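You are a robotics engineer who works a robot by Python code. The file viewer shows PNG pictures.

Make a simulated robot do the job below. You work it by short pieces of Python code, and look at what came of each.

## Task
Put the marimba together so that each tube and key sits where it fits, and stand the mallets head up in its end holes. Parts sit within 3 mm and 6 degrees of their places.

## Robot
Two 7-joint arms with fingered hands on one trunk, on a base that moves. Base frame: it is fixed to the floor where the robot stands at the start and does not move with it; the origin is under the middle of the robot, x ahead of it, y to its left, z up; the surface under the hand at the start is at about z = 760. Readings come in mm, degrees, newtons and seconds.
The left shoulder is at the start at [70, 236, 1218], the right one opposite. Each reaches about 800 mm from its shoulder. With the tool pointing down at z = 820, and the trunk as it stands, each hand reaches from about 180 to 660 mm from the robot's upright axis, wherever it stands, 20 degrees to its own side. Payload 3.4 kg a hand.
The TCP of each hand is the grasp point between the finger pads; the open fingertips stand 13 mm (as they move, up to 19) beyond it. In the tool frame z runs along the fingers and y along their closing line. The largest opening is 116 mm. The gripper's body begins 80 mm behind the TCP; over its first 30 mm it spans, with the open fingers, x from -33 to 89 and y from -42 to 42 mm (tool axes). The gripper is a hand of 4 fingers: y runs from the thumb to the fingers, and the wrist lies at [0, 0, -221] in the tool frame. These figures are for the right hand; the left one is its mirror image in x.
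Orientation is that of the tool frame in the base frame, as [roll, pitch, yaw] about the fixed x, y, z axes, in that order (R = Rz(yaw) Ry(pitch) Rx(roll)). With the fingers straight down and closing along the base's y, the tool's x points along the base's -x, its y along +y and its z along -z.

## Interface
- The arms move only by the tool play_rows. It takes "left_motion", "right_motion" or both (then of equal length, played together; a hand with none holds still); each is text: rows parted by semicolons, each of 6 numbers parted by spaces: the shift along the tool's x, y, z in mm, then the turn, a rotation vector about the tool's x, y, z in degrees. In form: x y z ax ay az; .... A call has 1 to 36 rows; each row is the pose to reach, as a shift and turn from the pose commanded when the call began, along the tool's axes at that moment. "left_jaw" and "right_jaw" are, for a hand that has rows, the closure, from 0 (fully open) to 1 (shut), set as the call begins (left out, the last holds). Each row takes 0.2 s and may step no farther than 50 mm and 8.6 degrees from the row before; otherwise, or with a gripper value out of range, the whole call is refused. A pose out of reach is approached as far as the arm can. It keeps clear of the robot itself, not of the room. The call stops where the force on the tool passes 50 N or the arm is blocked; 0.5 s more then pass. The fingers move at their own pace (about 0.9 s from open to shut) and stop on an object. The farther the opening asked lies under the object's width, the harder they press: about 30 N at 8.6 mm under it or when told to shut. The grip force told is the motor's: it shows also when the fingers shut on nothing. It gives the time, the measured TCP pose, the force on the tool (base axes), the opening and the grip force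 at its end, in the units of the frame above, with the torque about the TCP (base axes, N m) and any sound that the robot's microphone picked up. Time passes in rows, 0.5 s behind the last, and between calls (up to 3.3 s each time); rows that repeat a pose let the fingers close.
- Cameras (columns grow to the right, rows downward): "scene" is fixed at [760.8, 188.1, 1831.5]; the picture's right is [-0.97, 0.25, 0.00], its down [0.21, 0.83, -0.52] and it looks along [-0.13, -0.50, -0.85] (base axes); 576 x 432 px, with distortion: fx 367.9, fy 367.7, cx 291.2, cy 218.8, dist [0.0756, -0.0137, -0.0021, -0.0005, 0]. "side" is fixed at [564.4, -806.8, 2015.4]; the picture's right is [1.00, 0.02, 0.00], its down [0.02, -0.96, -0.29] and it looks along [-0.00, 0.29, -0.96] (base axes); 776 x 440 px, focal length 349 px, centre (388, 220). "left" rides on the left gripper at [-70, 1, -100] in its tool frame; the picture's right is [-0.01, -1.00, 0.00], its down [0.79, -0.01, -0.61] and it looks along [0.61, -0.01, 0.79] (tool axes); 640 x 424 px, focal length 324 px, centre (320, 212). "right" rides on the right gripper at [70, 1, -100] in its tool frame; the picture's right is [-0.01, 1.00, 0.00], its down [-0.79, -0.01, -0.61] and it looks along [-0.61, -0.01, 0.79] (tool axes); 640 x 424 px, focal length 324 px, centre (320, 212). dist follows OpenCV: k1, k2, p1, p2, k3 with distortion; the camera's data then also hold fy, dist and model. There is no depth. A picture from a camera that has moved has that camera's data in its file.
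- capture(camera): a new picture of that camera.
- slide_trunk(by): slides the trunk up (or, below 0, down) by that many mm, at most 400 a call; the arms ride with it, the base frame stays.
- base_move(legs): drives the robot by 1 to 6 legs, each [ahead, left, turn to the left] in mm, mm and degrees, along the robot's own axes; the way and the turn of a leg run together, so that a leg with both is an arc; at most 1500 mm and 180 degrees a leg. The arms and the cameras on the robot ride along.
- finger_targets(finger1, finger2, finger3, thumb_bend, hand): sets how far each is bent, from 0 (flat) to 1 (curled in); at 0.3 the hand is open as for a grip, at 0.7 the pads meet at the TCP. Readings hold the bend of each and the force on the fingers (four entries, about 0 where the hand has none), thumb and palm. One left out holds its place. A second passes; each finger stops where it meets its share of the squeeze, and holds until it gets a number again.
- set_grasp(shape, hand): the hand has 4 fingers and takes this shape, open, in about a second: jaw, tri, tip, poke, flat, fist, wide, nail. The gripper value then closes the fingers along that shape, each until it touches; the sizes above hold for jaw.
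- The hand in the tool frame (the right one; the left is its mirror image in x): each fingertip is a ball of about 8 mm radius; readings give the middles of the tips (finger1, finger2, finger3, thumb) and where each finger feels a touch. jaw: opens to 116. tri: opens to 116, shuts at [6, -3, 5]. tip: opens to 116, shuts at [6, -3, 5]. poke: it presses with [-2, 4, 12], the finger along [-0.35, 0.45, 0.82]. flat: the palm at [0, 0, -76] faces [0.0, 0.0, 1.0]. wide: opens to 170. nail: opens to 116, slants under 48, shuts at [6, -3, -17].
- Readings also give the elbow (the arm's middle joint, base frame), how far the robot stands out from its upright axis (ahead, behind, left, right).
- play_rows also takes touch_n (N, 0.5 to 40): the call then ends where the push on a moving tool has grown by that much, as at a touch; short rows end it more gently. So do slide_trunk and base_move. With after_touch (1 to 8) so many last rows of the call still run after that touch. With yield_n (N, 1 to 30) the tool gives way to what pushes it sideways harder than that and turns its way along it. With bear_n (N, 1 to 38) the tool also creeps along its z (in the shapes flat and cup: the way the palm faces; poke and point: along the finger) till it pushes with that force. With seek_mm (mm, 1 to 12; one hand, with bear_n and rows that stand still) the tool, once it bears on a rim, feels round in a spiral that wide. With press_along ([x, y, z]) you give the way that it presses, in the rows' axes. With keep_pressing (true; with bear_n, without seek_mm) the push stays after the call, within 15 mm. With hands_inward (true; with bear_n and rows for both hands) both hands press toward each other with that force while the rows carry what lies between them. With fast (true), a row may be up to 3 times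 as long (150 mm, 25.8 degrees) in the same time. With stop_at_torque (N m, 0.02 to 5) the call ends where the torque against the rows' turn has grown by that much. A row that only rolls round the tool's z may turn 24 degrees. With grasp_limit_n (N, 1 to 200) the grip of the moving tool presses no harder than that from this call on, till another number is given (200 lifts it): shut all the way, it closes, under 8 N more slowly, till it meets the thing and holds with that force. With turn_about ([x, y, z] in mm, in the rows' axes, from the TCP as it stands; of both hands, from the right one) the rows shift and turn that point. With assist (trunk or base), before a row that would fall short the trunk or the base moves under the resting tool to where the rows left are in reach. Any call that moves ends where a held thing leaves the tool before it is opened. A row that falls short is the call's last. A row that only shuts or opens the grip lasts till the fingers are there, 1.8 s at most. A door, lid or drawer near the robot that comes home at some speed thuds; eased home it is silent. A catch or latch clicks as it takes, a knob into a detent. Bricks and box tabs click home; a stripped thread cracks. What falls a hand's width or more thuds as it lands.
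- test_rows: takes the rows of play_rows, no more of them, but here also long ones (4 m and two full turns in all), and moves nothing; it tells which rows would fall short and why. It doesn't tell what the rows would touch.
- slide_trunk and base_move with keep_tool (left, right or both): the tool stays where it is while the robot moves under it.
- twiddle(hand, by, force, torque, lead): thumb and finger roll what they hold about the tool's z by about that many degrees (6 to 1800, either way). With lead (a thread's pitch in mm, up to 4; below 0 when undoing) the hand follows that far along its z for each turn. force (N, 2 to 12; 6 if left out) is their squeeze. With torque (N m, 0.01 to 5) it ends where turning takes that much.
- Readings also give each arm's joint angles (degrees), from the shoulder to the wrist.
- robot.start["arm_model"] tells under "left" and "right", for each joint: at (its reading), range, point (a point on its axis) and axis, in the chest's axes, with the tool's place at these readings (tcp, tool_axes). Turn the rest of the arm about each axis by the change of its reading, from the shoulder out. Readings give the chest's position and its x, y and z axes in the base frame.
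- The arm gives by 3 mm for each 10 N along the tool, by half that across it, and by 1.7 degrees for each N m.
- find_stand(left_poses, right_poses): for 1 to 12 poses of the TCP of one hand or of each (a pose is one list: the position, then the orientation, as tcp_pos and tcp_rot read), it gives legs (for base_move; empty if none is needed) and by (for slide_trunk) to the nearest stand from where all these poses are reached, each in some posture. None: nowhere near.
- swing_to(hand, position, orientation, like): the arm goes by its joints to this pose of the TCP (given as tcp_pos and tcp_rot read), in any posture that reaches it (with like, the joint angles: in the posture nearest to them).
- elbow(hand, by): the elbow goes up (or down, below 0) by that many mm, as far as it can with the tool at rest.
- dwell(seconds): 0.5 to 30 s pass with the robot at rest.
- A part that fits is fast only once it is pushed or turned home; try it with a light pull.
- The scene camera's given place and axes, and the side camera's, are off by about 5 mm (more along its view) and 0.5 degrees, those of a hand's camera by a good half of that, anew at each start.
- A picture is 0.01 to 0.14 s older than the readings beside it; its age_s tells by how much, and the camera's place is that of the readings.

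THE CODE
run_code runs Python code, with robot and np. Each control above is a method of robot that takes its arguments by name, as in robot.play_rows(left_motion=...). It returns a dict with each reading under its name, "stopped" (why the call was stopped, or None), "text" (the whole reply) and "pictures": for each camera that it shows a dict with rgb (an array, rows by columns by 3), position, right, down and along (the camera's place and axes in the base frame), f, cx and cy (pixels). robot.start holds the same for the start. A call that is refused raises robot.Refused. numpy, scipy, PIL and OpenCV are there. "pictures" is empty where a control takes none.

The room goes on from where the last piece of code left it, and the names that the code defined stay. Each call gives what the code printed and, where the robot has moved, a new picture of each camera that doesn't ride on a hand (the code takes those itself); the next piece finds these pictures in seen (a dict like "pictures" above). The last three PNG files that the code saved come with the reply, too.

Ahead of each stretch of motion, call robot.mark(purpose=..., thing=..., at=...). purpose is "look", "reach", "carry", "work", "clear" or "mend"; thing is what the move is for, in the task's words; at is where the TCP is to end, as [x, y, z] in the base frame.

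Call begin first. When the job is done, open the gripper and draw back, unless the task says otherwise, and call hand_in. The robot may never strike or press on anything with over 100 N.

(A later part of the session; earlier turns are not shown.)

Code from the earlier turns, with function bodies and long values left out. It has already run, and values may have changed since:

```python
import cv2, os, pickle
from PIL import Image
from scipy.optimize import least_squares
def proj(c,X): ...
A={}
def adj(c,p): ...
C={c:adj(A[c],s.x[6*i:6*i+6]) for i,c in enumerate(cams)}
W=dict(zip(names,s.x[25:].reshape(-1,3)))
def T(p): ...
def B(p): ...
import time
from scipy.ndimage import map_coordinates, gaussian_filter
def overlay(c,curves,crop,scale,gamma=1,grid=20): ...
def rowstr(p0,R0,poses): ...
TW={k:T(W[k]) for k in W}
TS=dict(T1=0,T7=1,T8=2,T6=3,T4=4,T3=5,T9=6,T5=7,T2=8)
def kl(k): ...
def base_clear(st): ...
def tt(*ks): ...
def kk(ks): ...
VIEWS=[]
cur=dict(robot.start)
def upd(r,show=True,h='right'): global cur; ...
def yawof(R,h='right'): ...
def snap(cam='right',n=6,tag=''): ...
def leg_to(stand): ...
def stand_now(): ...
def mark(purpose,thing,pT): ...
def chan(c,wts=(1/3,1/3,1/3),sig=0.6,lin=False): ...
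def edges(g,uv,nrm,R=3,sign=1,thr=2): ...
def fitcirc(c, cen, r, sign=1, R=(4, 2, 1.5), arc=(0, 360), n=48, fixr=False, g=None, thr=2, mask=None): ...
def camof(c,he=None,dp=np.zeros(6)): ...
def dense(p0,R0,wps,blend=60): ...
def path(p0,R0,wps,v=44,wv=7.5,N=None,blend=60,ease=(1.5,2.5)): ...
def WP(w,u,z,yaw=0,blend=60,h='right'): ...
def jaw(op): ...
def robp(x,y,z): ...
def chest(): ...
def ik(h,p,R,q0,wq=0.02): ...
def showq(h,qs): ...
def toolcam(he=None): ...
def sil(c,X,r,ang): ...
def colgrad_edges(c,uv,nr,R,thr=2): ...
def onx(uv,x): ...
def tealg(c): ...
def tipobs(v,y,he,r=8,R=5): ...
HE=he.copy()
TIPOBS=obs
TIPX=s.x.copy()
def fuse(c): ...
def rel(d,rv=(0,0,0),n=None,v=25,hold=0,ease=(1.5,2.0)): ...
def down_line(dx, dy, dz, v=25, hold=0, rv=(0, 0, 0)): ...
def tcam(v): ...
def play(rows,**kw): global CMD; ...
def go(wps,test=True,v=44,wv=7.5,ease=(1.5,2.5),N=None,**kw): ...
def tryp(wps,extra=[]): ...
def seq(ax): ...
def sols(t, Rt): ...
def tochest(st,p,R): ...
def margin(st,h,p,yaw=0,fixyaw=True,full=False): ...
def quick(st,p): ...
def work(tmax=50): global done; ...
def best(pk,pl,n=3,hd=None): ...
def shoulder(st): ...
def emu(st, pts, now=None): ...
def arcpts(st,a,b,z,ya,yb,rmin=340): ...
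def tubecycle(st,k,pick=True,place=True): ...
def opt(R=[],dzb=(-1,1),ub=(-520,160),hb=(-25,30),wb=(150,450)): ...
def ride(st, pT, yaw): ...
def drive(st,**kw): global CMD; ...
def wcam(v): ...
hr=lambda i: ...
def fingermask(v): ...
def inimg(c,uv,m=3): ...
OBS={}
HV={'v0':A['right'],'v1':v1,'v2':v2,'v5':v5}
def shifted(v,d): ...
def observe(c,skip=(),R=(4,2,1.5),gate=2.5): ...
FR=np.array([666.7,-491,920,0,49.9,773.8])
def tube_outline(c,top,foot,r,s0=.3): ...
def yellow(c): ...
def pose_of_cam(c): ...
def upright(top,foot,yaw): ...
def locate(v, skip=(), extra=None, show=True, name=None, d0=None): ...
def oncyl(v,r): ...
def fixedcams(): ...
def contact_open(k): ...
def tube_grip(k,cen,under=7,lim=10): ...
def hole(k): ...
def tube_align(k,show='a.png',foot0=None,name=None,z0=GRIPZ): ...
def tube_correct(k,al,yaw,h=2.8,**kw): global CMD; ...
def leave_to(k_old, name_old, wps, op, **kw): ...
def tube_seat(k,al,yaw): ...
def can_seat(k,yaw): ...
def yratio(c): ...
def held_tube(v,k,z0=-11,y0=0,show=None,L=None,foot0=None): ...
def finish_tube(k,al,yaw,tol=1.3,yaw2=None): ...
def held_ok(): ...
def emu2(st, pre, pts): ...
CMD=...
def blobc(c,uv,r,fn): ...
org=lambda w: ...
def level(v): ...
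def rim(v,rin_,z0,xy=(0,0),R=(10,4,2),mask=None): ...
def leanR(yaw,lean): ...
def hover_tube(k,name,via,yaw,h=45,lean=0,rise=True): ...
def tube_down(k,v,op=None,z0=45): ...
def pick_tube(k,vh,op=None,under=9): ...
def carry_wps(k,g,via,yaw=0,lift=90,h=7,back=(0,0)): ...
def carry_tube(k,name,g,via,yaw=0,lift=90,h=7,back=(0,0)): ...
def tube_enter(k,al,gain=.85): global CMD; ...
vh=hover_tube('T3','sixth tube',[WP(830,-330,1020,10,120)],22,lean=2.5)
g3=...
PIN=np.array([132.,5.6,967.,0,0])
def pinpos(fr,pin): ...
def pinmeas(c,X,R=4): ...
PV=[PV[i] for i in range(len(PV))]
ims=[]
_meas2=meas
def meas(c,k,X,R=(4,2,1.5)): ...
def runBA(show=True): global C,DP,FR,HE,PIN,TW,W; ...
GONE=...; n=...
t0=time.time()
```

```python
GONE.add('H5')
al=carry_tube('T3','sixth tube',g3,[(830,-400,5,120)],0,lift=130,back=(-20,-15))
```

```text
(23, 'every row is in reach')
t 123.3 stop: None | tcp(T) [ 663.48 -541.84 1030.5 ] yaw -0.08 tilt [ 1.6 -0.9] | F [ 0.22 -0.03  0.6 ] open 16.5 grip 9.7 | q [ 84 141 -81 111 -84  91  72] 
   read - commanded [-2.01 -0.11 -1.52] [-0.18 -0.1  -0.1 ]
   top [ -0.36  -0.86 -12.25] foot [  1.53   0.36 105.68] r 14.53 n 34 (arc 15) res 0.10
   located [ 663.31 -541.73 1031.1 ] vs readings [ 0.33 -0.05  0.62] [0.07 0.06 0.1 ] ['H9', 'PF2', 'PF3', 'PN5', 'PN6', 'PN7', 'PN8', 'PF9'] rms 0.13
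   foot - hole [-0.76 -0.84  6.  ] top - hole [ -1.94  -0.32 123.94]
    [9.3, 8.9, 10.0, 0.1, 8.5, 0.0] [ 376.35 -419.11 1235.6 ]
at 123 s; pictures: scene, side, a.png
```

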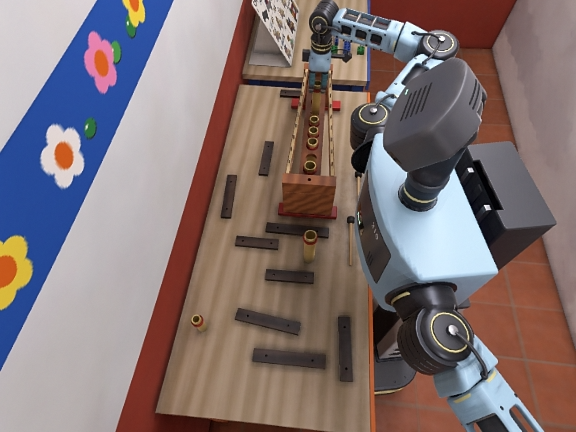

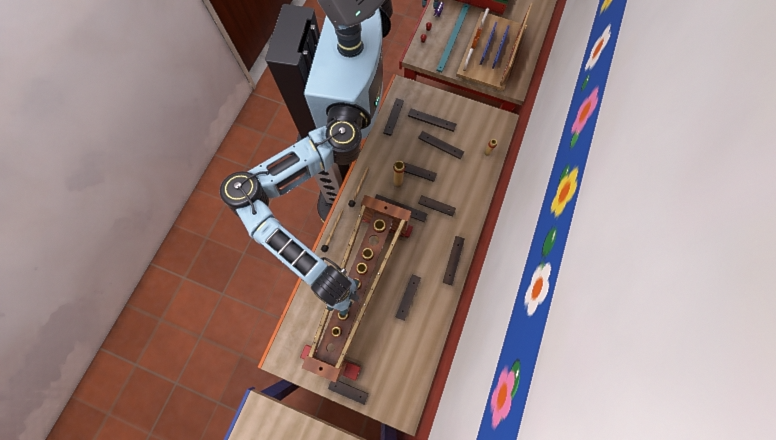

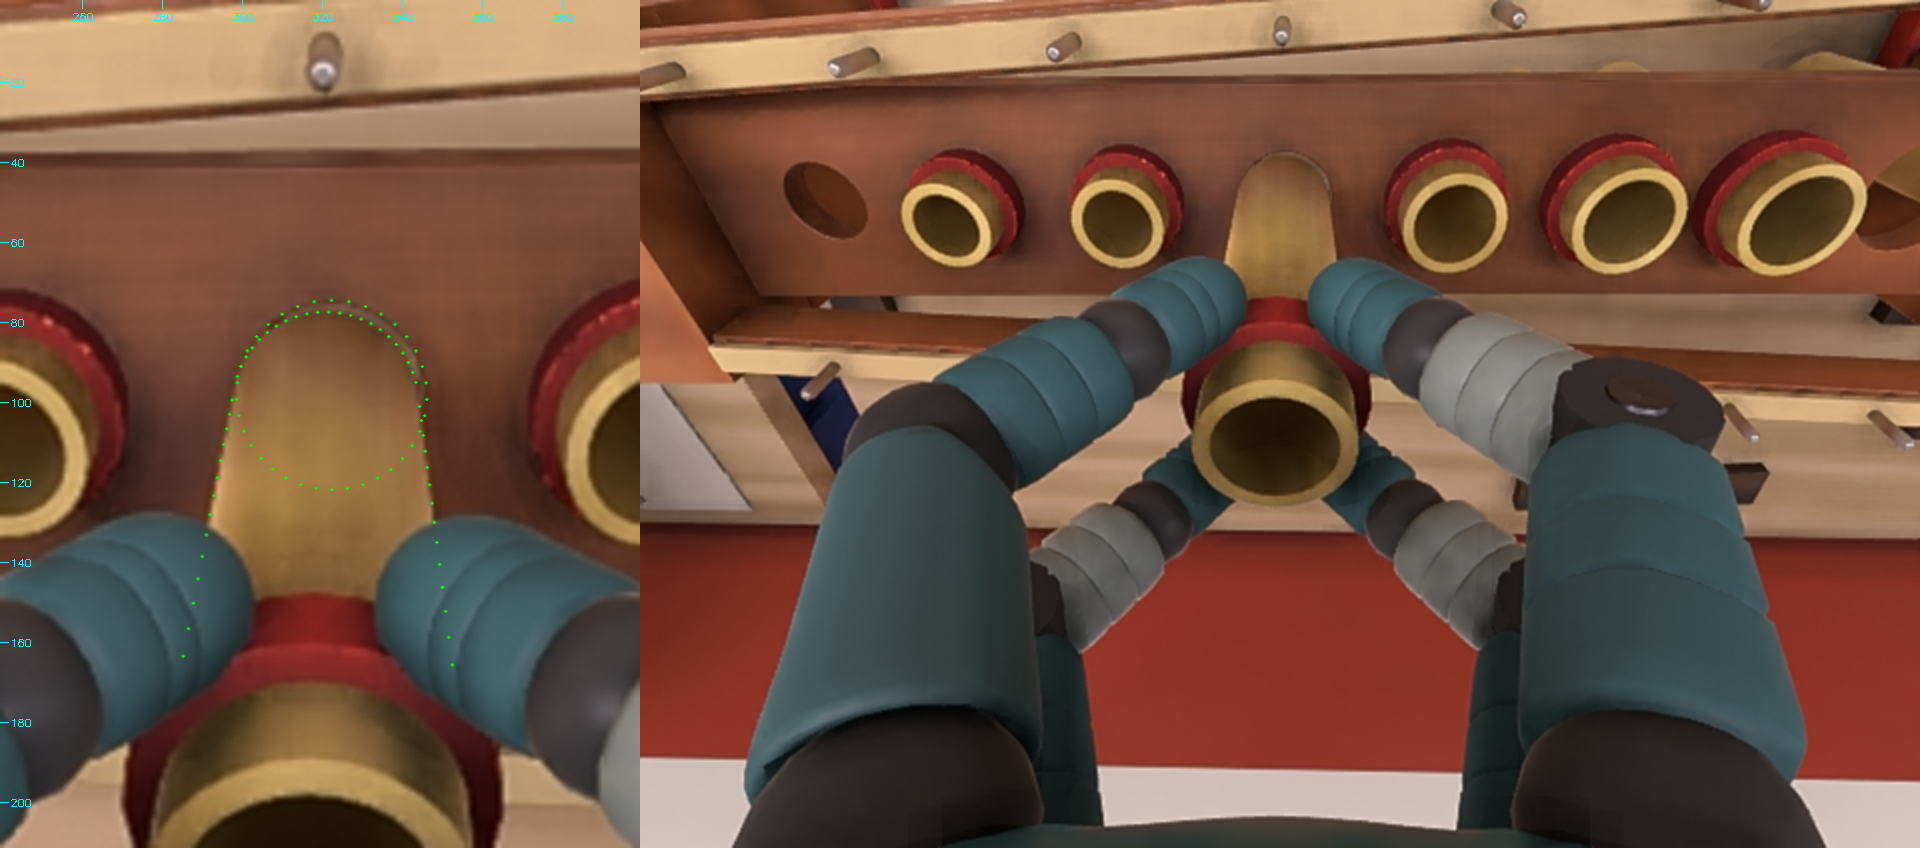

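```python
def tube_correct(k,al,yaw,h=3.0,**kw):
    global CMD
    lag=CMD[0]-al['p']; CMD=[al['p']+.35*lag,al['R']]
    Rt=upright(al['top'],al['foot'],yaw); pt=hole(k)+[0,0,h]-Rt@al['foot']
    play(rowstr(CMD[0],CMD[1],[(pt,Rt)]*2))
    return tube_align(k,foot0=al['foot'][:2],z0=al['top'][2],**kw)
al=tube_correct('T3',al,0)
if np.hypot(*al['e'][:2])<1.7: al,ok=finish_tube('T3',al,0,tol=1.7)
```

```text
t 124.4 stop: None | tcp(T) [ 664.44 -540.65 1029.  ] yaw -0.08 tilt [ 1.1 -0.4] | F [-0.09 -0.35  0.3 ] open 16.8 grip 10.0 | q [ 83 140 -82 110 -84  91  72] 
   read - commanded [-0.69  0.71  0.88] [ 0.19 -0.18 -0.09]
   top [ -0.21  -0.59 -12.35] foot [  0.87  -0.66 105.58] r 14.49 n 34 (arc 15) res 0.14
   located [ 664.02 -541.86 1028.72] vs readings [ 0.31 -0.73  0.14] [0.01 0.09 0.04] ['H9', 'PF2', 'PF3', 'PN5', 'PN6', 'PN7', 'PN8', 'PF9'] rms 0.08
   foot - hole [-0.42 -1.12  3.72] top - hole [ -1.25  -0.29 121.65]
    (6, 'every row is in reach')
t 125.8 stop: None | tcp(T) [ 665.36 -539.68 1016.1 ] yaw -0.08 tilt [ 1.1 -0.4] | F [ 0.56  0.2  -0.1 ] open 16.1 grip 10.0 | q [ 83 140 -84 111 -85  89  72] 
   read - commanded [0.98 1.23 0.1 ] [-0.03 -0.17 -0.18]
   top in tool [ -0.07  -0.58 -12.44] was [ -0.21  -0.59 -12.35]
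t 127.9 stop: None | tcp(T) [ 665.61 -540.97  936.  ] yaw 0.12 tilt [0.5 0. ] | F [ 0.41  0.04 -0.1 ] open 16.4 grip 10.5 | q [  88  138 -100  109  -92   78   72] 
   read - commanded [0.43 0.52 0.78] [-0.03  0.03  0.11]
   located [ 666.52 -541.19  935.79] vs readings [ 0.56 -0.38  0.08] [ 0.03 -0.12 -0.1 ] ['PN5', 'PN6', 'PF6', 'PN7', 'PF8'] rms 0.12
   seated: top [ -0.95  -0.36 -11.57] [ 2.06  0.52 27.94]
at 128 s; pictures: scene, side, a.png, b.png, c.png
```

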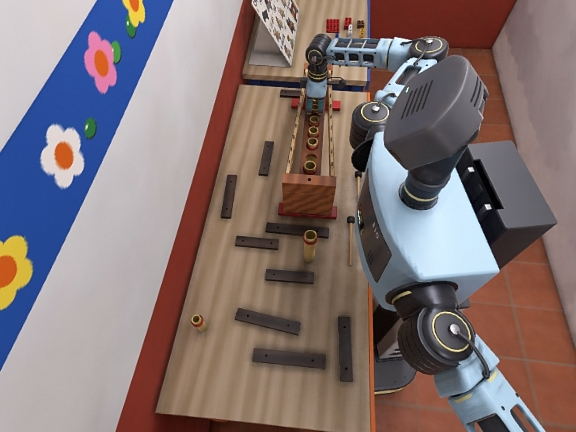

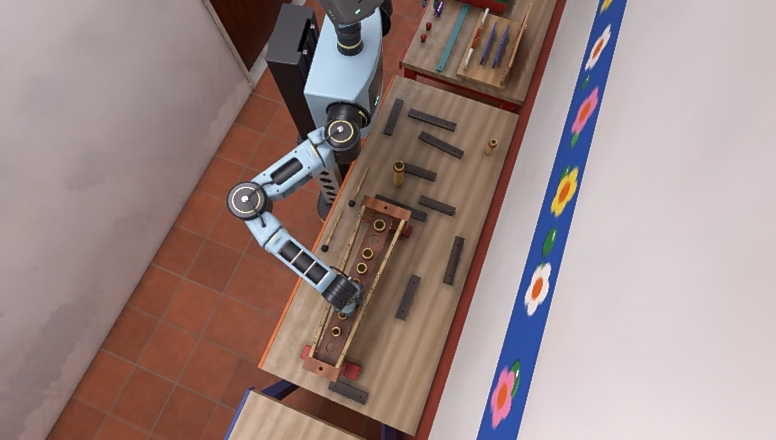

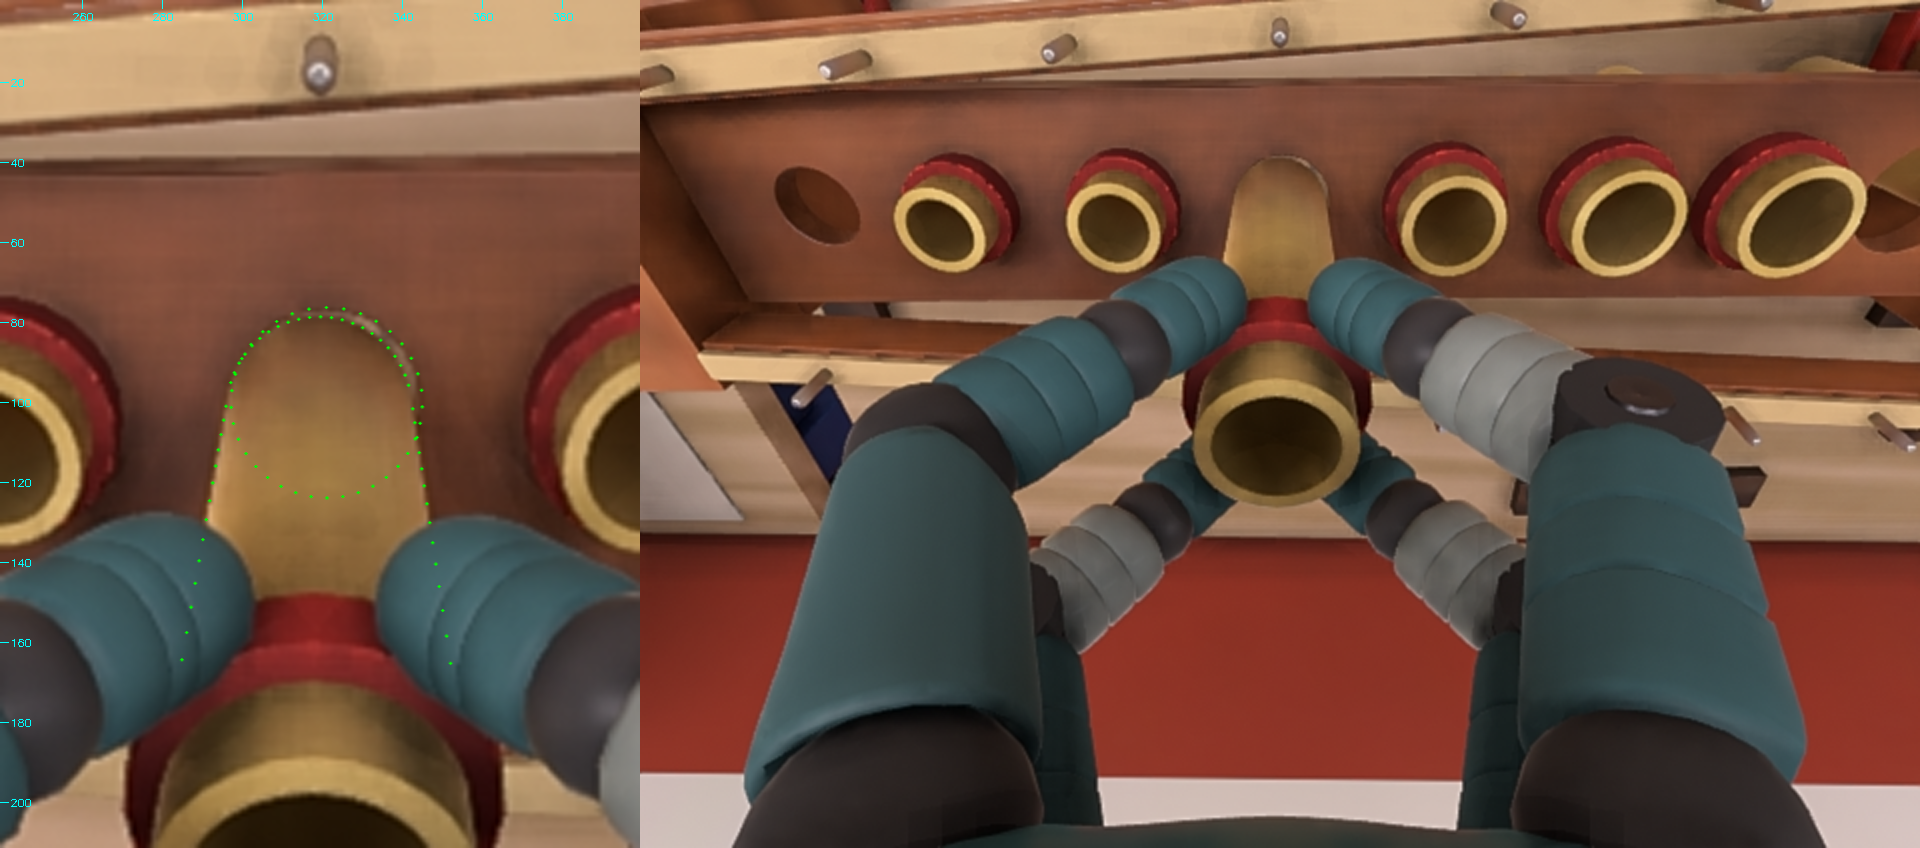

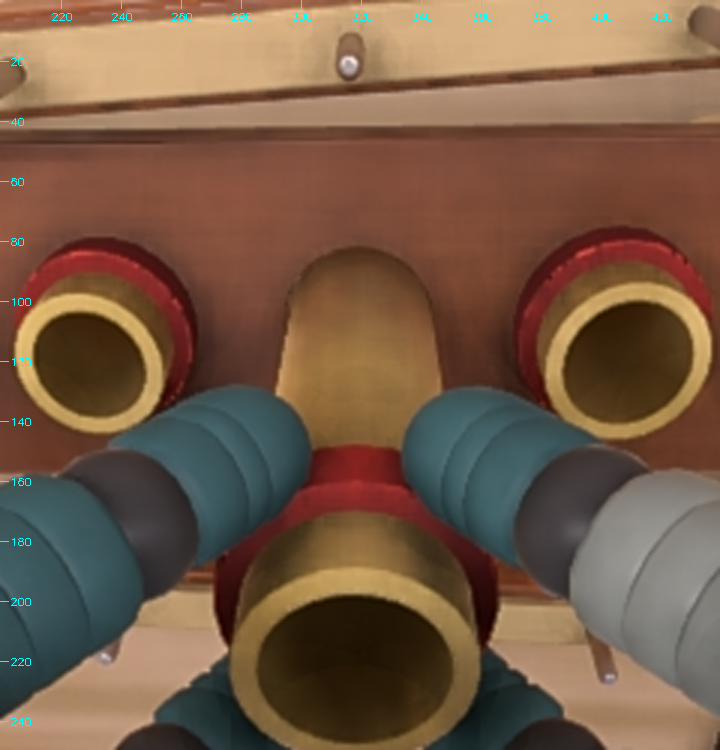

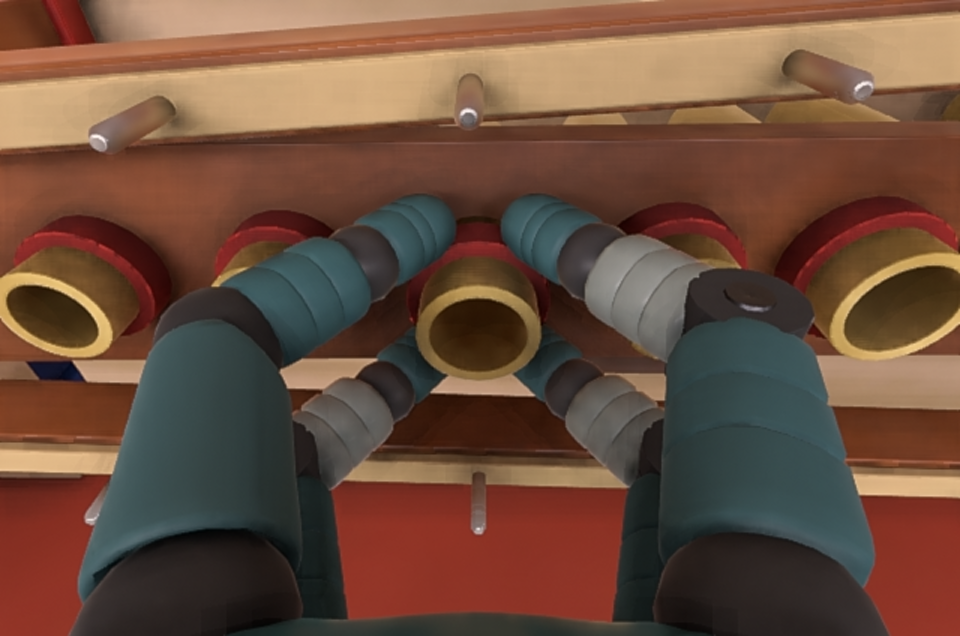

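```python
v=leave_to('T3','sixth tube',None,30)
vh=hover_tube('T2','smallest tube',[WP(850,-330,1020,10,150),WP(900,20,1010,25,100)],32,lean=1.5)
if vh is not None: g2=pick_tube('T2',vh,under=9)
```

```text
t 128.7 stop: None | tcp(T) [ 665.79 -541.75  936.3 ] yaw 0.12 tilt [0.5 0. ] | F [-0.79 -0.18 -0.3 ] open 30.5 grip 0.1 | q [  88  138 -100  109  -92   78   72] 
   read - commanded [ 0.6  -0.27  0.08] [-0.03  0.03  0.11]
   released: top - hole [ 1.24 -0.22 22.13]
t 135.0 stop: None | tcp(T) [943.02 181.89 899.6 ] yaw 31.82 tilt [ 1.46 -0.27] | F [-0.15 -0.16  0.7 ] open 29.9 grip 0.1 | q [  78   -7  -89   45 -102   83  122] 
   read - commanded [ 5.76 -0.63  1.15] [-0.26  0.04 -0.2 ]
   located [942.23 180.66 898.77] vs readings [-0.32 -0.83 -0.33] [-0.01  0.    0.  ] ['T2'] rms 0.04
   rim [ 3.07  4.99 47.34] map [ 4.11  4.91 45.18]
t 136.4 stop: None | tcp(T) [936.91 185.01 842.7 ] yaw 31.82 tilt [ 1.38 -0.32] | F [-0.38  0.18  0.9 ] open 29.9 grip 0.0 | q [  72  -12  -91   36 -103   77  118] 
   read - commanded [2.67 0.28 0.55] [-0.32  0.12 -0.2 ]
   rim in tool [-0.4  -1.34 -9.52]
t 137.0 stop: None | tcp(T) [939.44 185.07 841.6 ] yaw 31.82 tilt [ 1.46 -0.27] | F [0.32 0.01 0.3 ] open 29.9 grip 0.0 | q [  72  -12  -91   35 -103   76  118] 
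   read - commanded [ 4.14  1.26 -0.3 ] [-0.26  0.04 -0.2 ]
t 138.1 stop: None | tcp(T) [939.66 185.04 841.5 ] yaw 31.82 tilt [ 1.46 -0.27] | F [-1.09 -0.82 -0.5 ] open 6.9 grip 9.5 | q [  72  -12  -91   35 -103   76  118] 
   read - commanded [ 4.36  1.23 -0.4 ] [-0.26  0.04 -0.2 ]
    13.32575659723036 [8.2, 7.0, 9.7, 0.1, 8.8, 0.0] [[18.5, 6.5, 1.9], [-18.8, 7.3, 2.0], [-18.7, -7.1, 1.9], [20.2, -6.5, 2.1]] [[16.0, 3.3, 2.3], [-14.1, 3.1, 1.3], [-14.7, -5.3, 1.3], [15.8, -4.8, 2.2]]
   top [  0.13  -1.43 -13.35] foot [ 0.6  -0.34 78.1 ] r 12.11 n 25 (arc 15) res 0.07
at 138 s; pictures: scene, side, a.png
```

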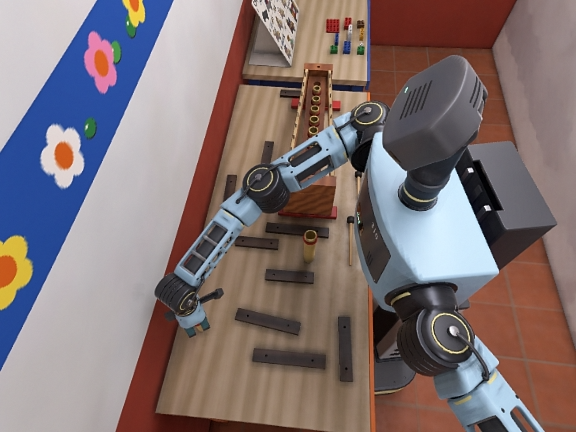

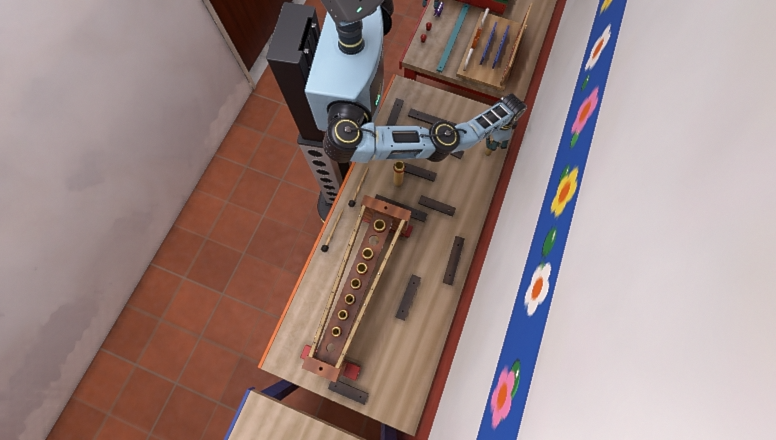

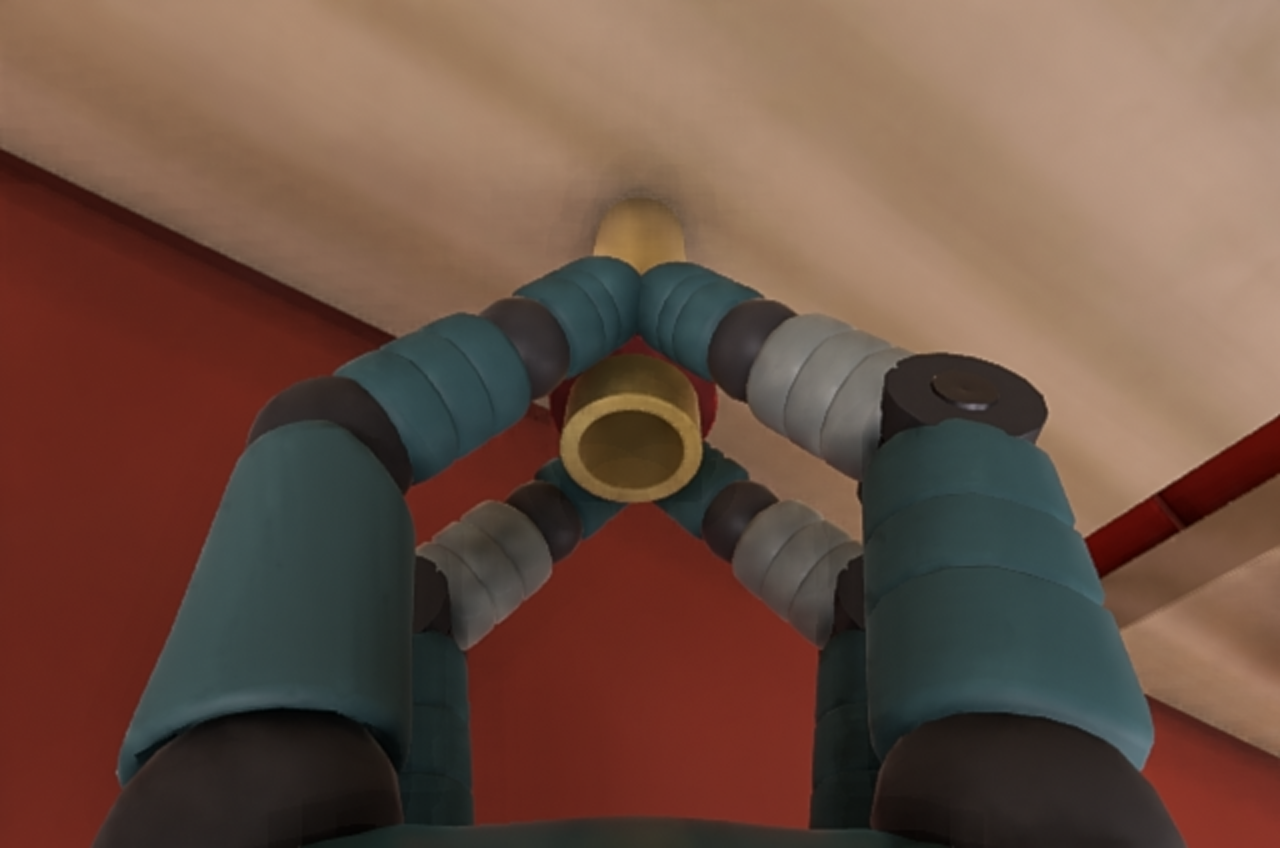

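```python
al=carry_tube('T2','smallest tube',g2,[(880,-150,15,150,1020),(820,-520,3,150)],0,lift=90,back=(-20,-25))
```

```text
(29, 'every row is in reach')
t 144.9 stop: None | tcp(T) [ 666.59 -689.55 1005.9 ] yaw -0.28 tilt [ 0.4 -0.6] | F [-0.04  0.41 -0.1 ] open 3.7 grip 0.7 | q [ 90 120 -87  66 -92  92  46] 
   read - commanded [1.01 1.17 1.39] [ 0.09 -0.11 -0.29]
   top [ -1.41  -1.86 -10.74] foot [-0.51 -5.02 80.71] r 12.20 n 23 (arc 14) res 0.14
   located [ 666.19 -689.72 1005.69] vs readings [ 0.21 -0.06 -0.53] [ 0.01 -0.02 -0.  ] ['KG1', 'E2', 'PF6', 'PN7', 'PN8', 'PN9'] rms 0.23
   foot - hole [ 1.79 -3.6   5.61] top - hole [ 2.13  0.51 97.02]
    [0.6, 0.7, 5.0, 0.0, 5.3, 0.0] [ 464.16 -456.37 1213.6 ]
at 145 s; pictures: scene, side, a.png
```

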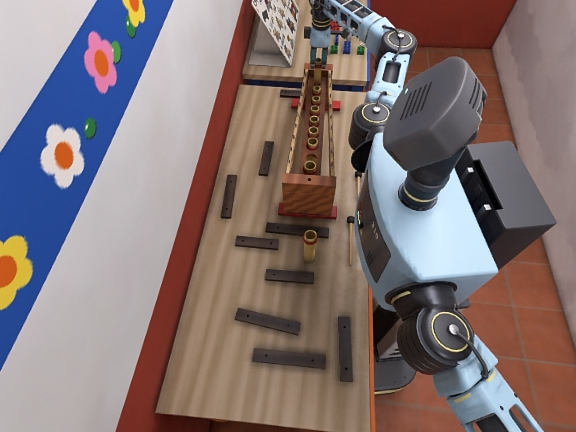

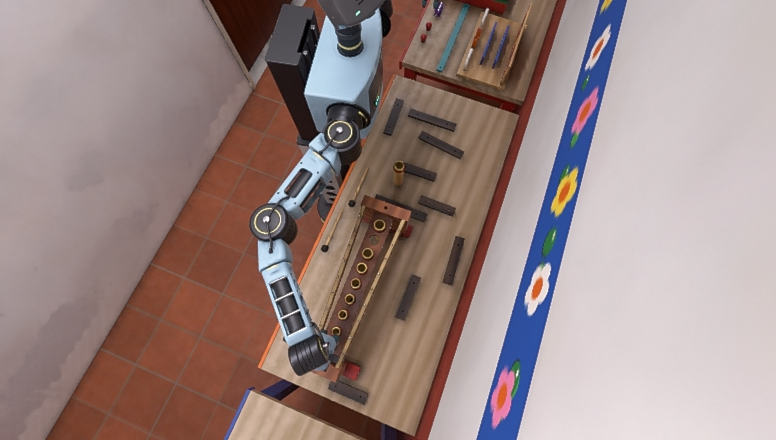

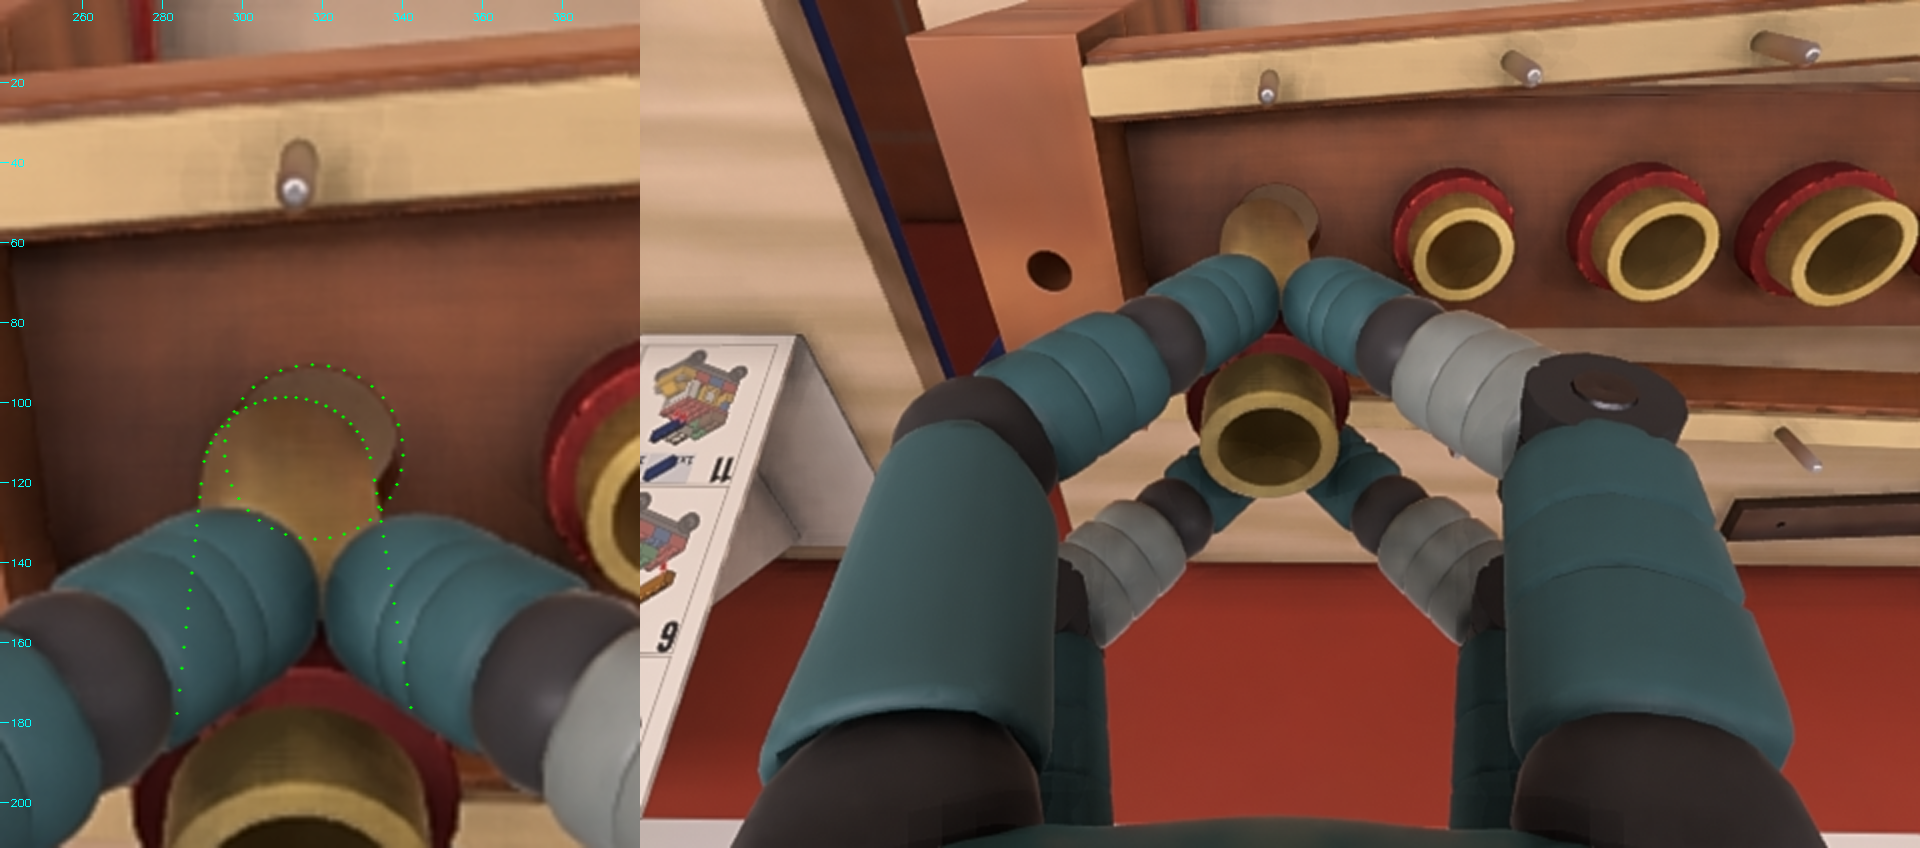

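```python
al=tube_correct('T2',al,0); print(cur['right_finger forces'],cur['right_fingertips'])
if np.hypot(*al['e'][:2])<1.7: al,ok=finish_tube('T2',al,0,tol=1.7)
```

```text
t 145.6 stop: None | tcp(T) [ 664.79 -688.07 1002.8 ] yaw 0.22 tilt [0.69 1.7 ] | F [0.77 0.81 0.3 ] open 3.7 grip 0.5 | q [ 90 120 -87  63 -90  93  44] 
   read - commanded [ 0.71  1.68 -0.45] [-0.28 -0.14  0.22]
   top [ -1.2   -1.86 -11.01] foot [-0.6  -5.1  80.44] r 12.26 n 24 (arc 15) res 0.13
   located [ 664.65 -689.17 1002.96] vs readings [0.44 0.11 0.61] [-0.03  0.04 -0.  ] ['KG1', 'E2', 'PF6', 'PN7', 'PN8', 'PF8', 'PN9'] rms 0.24
   foot - hole [0.72 0.01 3.  ] top - hole [ 0.36  0.65 94.5 ]
[0.6, 0.6, 5.0, 0.1, 5.2, 0.1] [[18.9, 7.8, 4.5], [-18.7, 10.0, 4.8], [-19.4, -10.5, 4.3], [18.8, -8.2, 3.9]]
    (5, 'every row is in reach')
t 146.9 stop: None | tcp(T) [ 663.29 -690.41  991.3 ] yaw 0.22 tilt [0.69 1.7 ] | F [-0.05 -0.44 -0.3 ] open 3.7 grip 1.0 | q [ 91 119 -90  62 -89  91  44] 
   read - commanded [-0.75 -1.24  0.34] [ 0.08 -0.1  -0.06]
   top in tool [ -1.2   -1.84 -11.02] was [ -1.2   -1.86 -11.01]
t 148.5 stop: None | tcp(T) [ 663.86 -690.52  935.7 ] yaw -0.28 tilt [0.61 2.2 ] | F [0.91 0.43 0.  ] open 3.7 grip 0.4 | q [  94  118 -102   60  -85   83   43] 
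   read - commanded [-0.4  -0.79  0.41] [ 0.17 -0.22 -0.28]
   located [ 664.29 -690.62  935.25] vs readings [ 0.66  0.45 -0.59] [-0.14  0.06  0.06] ['PF7', 'PN8', 'PN9', 'PF9'] rms 0.06
   seated: top [ -1.22  -1.84 -11.05] [ 0.01 -0.89 26.81]
at 149 s; pictures: scene, side, a.png, b.png, c.png
```

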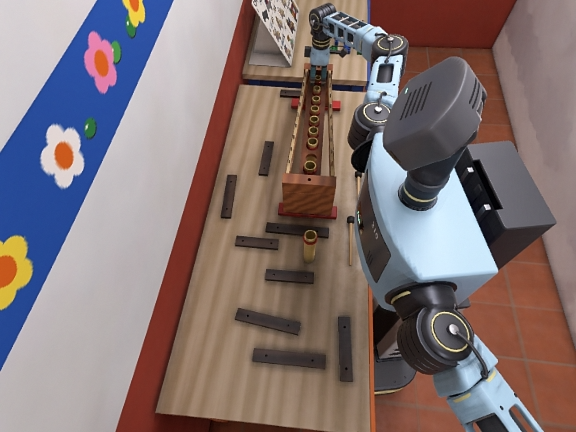

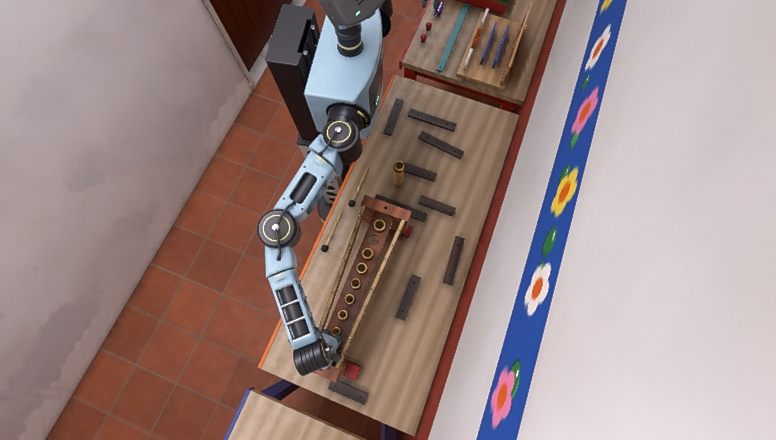

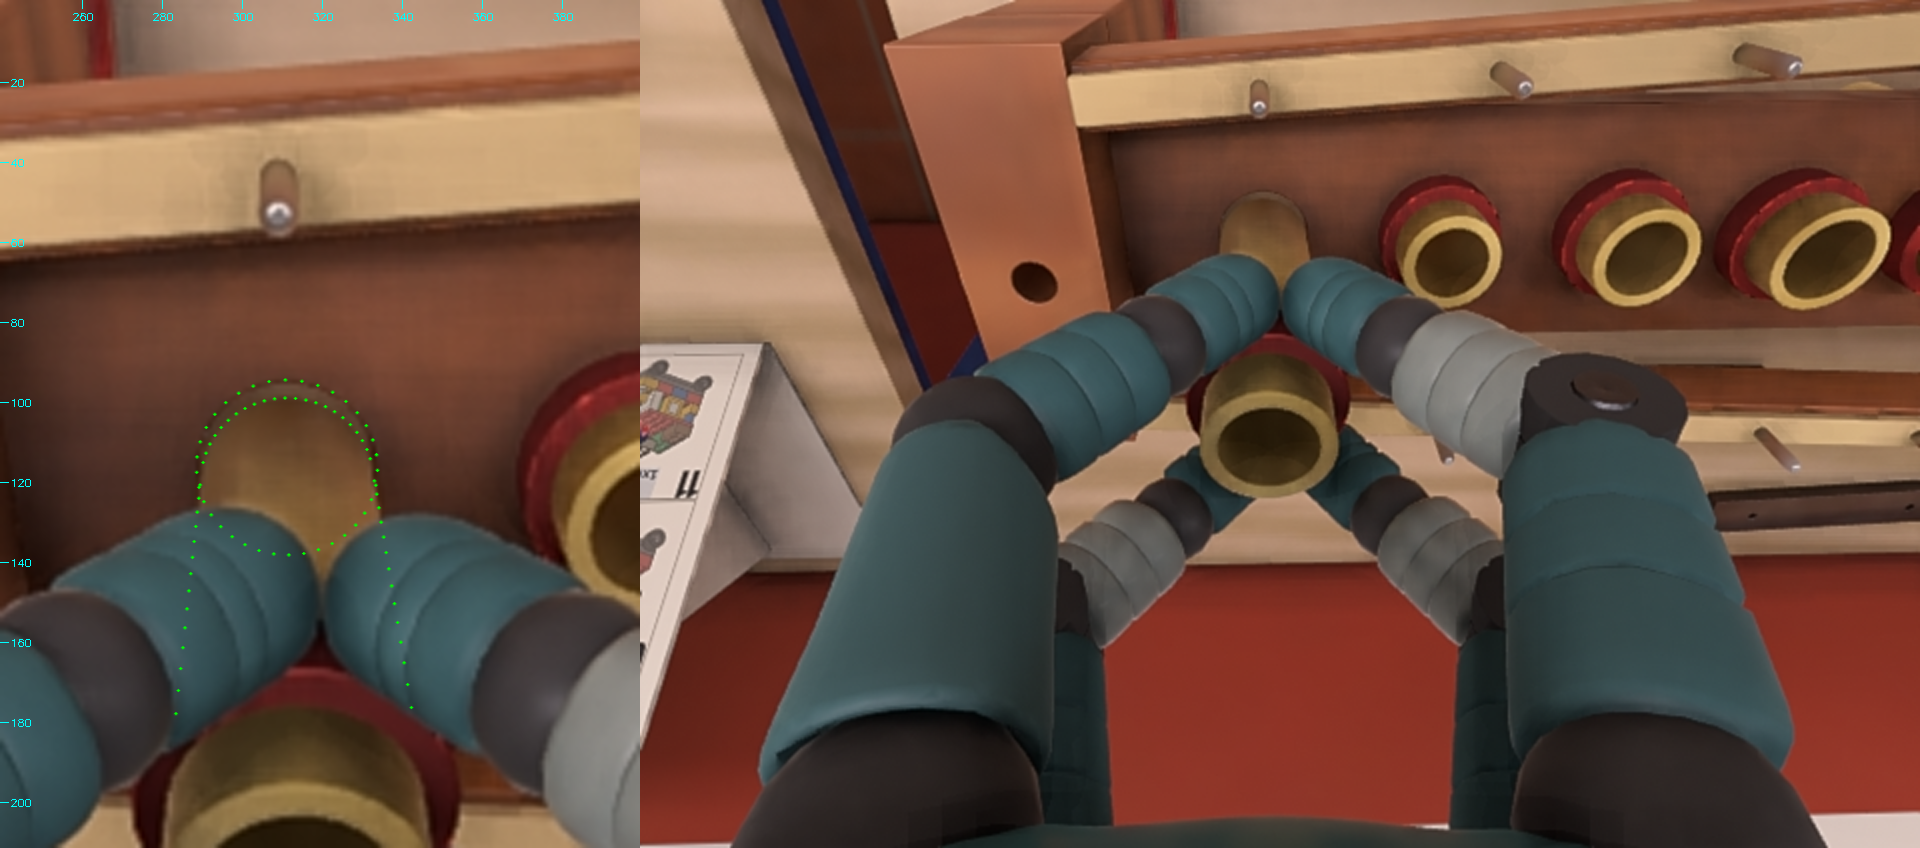

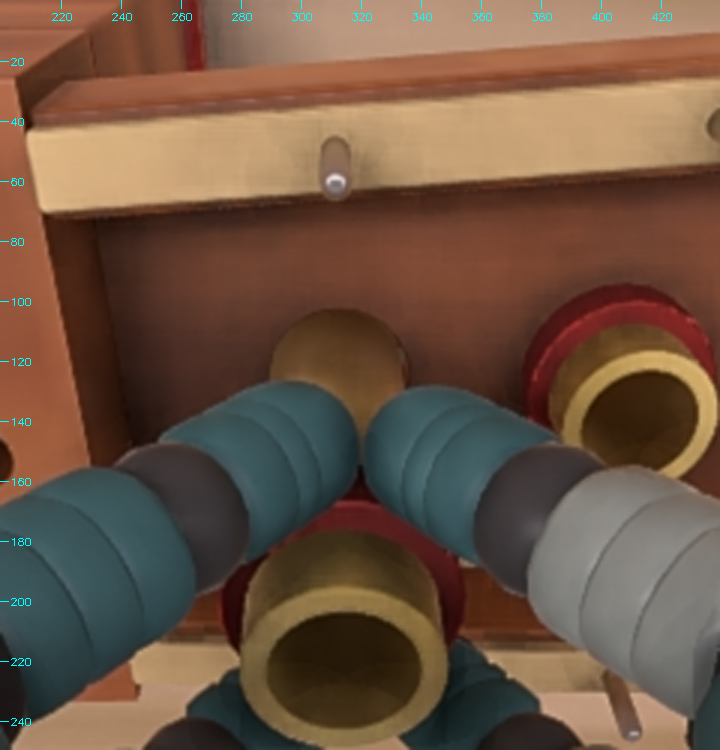

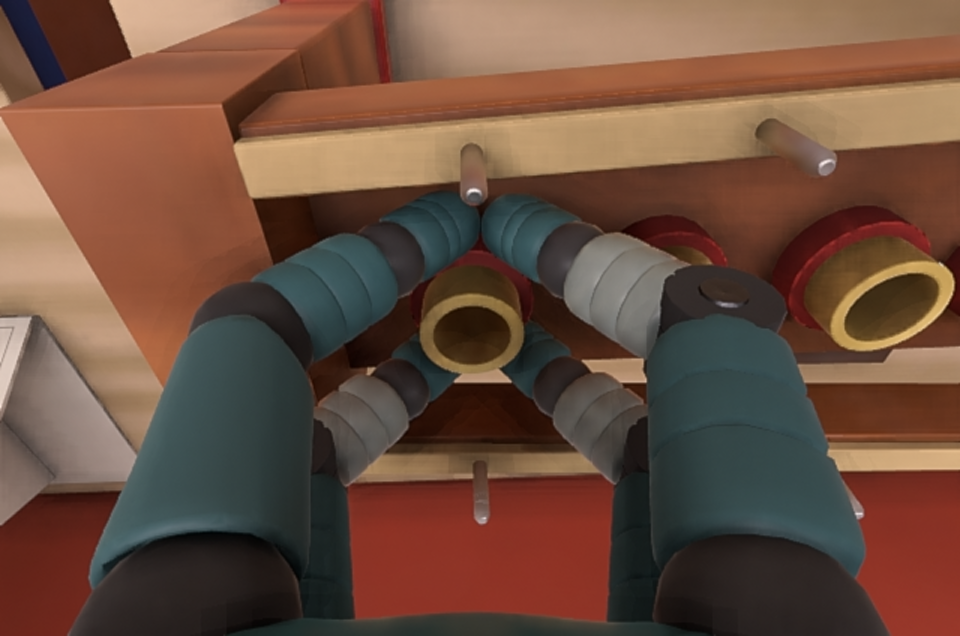

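```python
v=leave_to('T2','smallest tube',None,22)
def keyframe(k):
    a,b=W['K%s1'%k],W['K%s2'%k]; c=(a+b)/2; x=(a-b); x[2]=0; s=np.linalg.norm(x); x/=s; return c,x,np.cross([0,0,1.],x),s
def keybox(c,x,y,L,Wd,H,n=12):
    t=np.linspace(-.5,.5,n)[:,None]; o=[]
    for dz in (0,-H):
        for sg in(1,-1): o+=[c+x*L*t+y*sg*Wd/2+[0,0,dz],c+y*Wd*t[::2]+x*sg*L/2+[0,0,dz]]
    return np.vstack(o)
def rectk(cam,k,z=0,s=8,ex=115,ey=30):
    c,x,y,sp=keyframe(k); yy,xx=np.mgrid[-ey:ey:1/s,-ex:ex:1/s]
    uv=proj(cam,c+xx[...,None]*x-yy[...,None]*y+[0,0,z]).astype(np.float32); a=cv2.remap(cam['rgb'],uv[...,0],uv[...,1],cv2.INTER_CUBIC)
    a=(255*(a/255.)**.7).astype(np.uint8)
    for t in range(-110,111,10): cv2.line(a,(int((t+ex)*s),0),(int((t+ex)*s),10),(0,255,255),1); cv2.putText(a,str(t),(int((t+ex)*s)-10,22),0,.35,(0,255,255),1)
    for t in range(-25,26,5): cv2.line(a,(0,int((t+ey)*s)),(10,int((t+ey)*s)),(0,255,255),1); cv2.putText(a,str(t),(12,int((t+ey)*s)+4),0,.35,(0,255,255),1)
    return a
def vw(tag,i=-1): return [v for v in VIEWS if v['tag']==tag][i]
G0=set(GONE); GONE=set(k for k in G0 if k[0]=='H')
cA=locate(vw('hover T5'))[2]; cB=locate(vw('hover T8'))[2]; cC=locate(vw('stand C'))[2]; GONE=G0
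Image.fromarray(np.vstack([rectk(cA,'B'),rectk(cC,'G'),rectk(cB,'I')])).save('a.png')
```

```text
t 149.3 stop: None | tcp(T) [ 663.68 -690.59  935.5 ] yaw -0.28 tilt [0.51 2.2 ] | F [-1.1  1.3  0.6] open 20.9 grip 0.0 | q [  94  118 -102   59  -85   83   43] 
   read - commanded [-0.59 -0.86 -0.79] [ 0.17 -0.12 -0.28]
   released: top - hole [ 0.05  0.59 21.74]
   located [ 852.45 -188.83  908.26] vs readings [-0.8  -0.22  0.38] [-0.12  0.01  0.02] ['KG1', 'T2', 'T4', 'T5'] rms 0.16
   located [ 824.75 -648.47  954.27] vs readings [ 0.52 -0.02  0.33] [-0.04 -0.01 -0.01] ['KH1', 'KI1', 'T8'] rms 0.05
   located [ 905.26 -129.32 1006.5 ] vs readings [-0.36 -0.2   0.24] [-0.05  0.    0.  ] ['KB1', 'KG1', 'KG2', 'T4'] rms 0.07
at 149 s; pictures: scene, side, a.png
```

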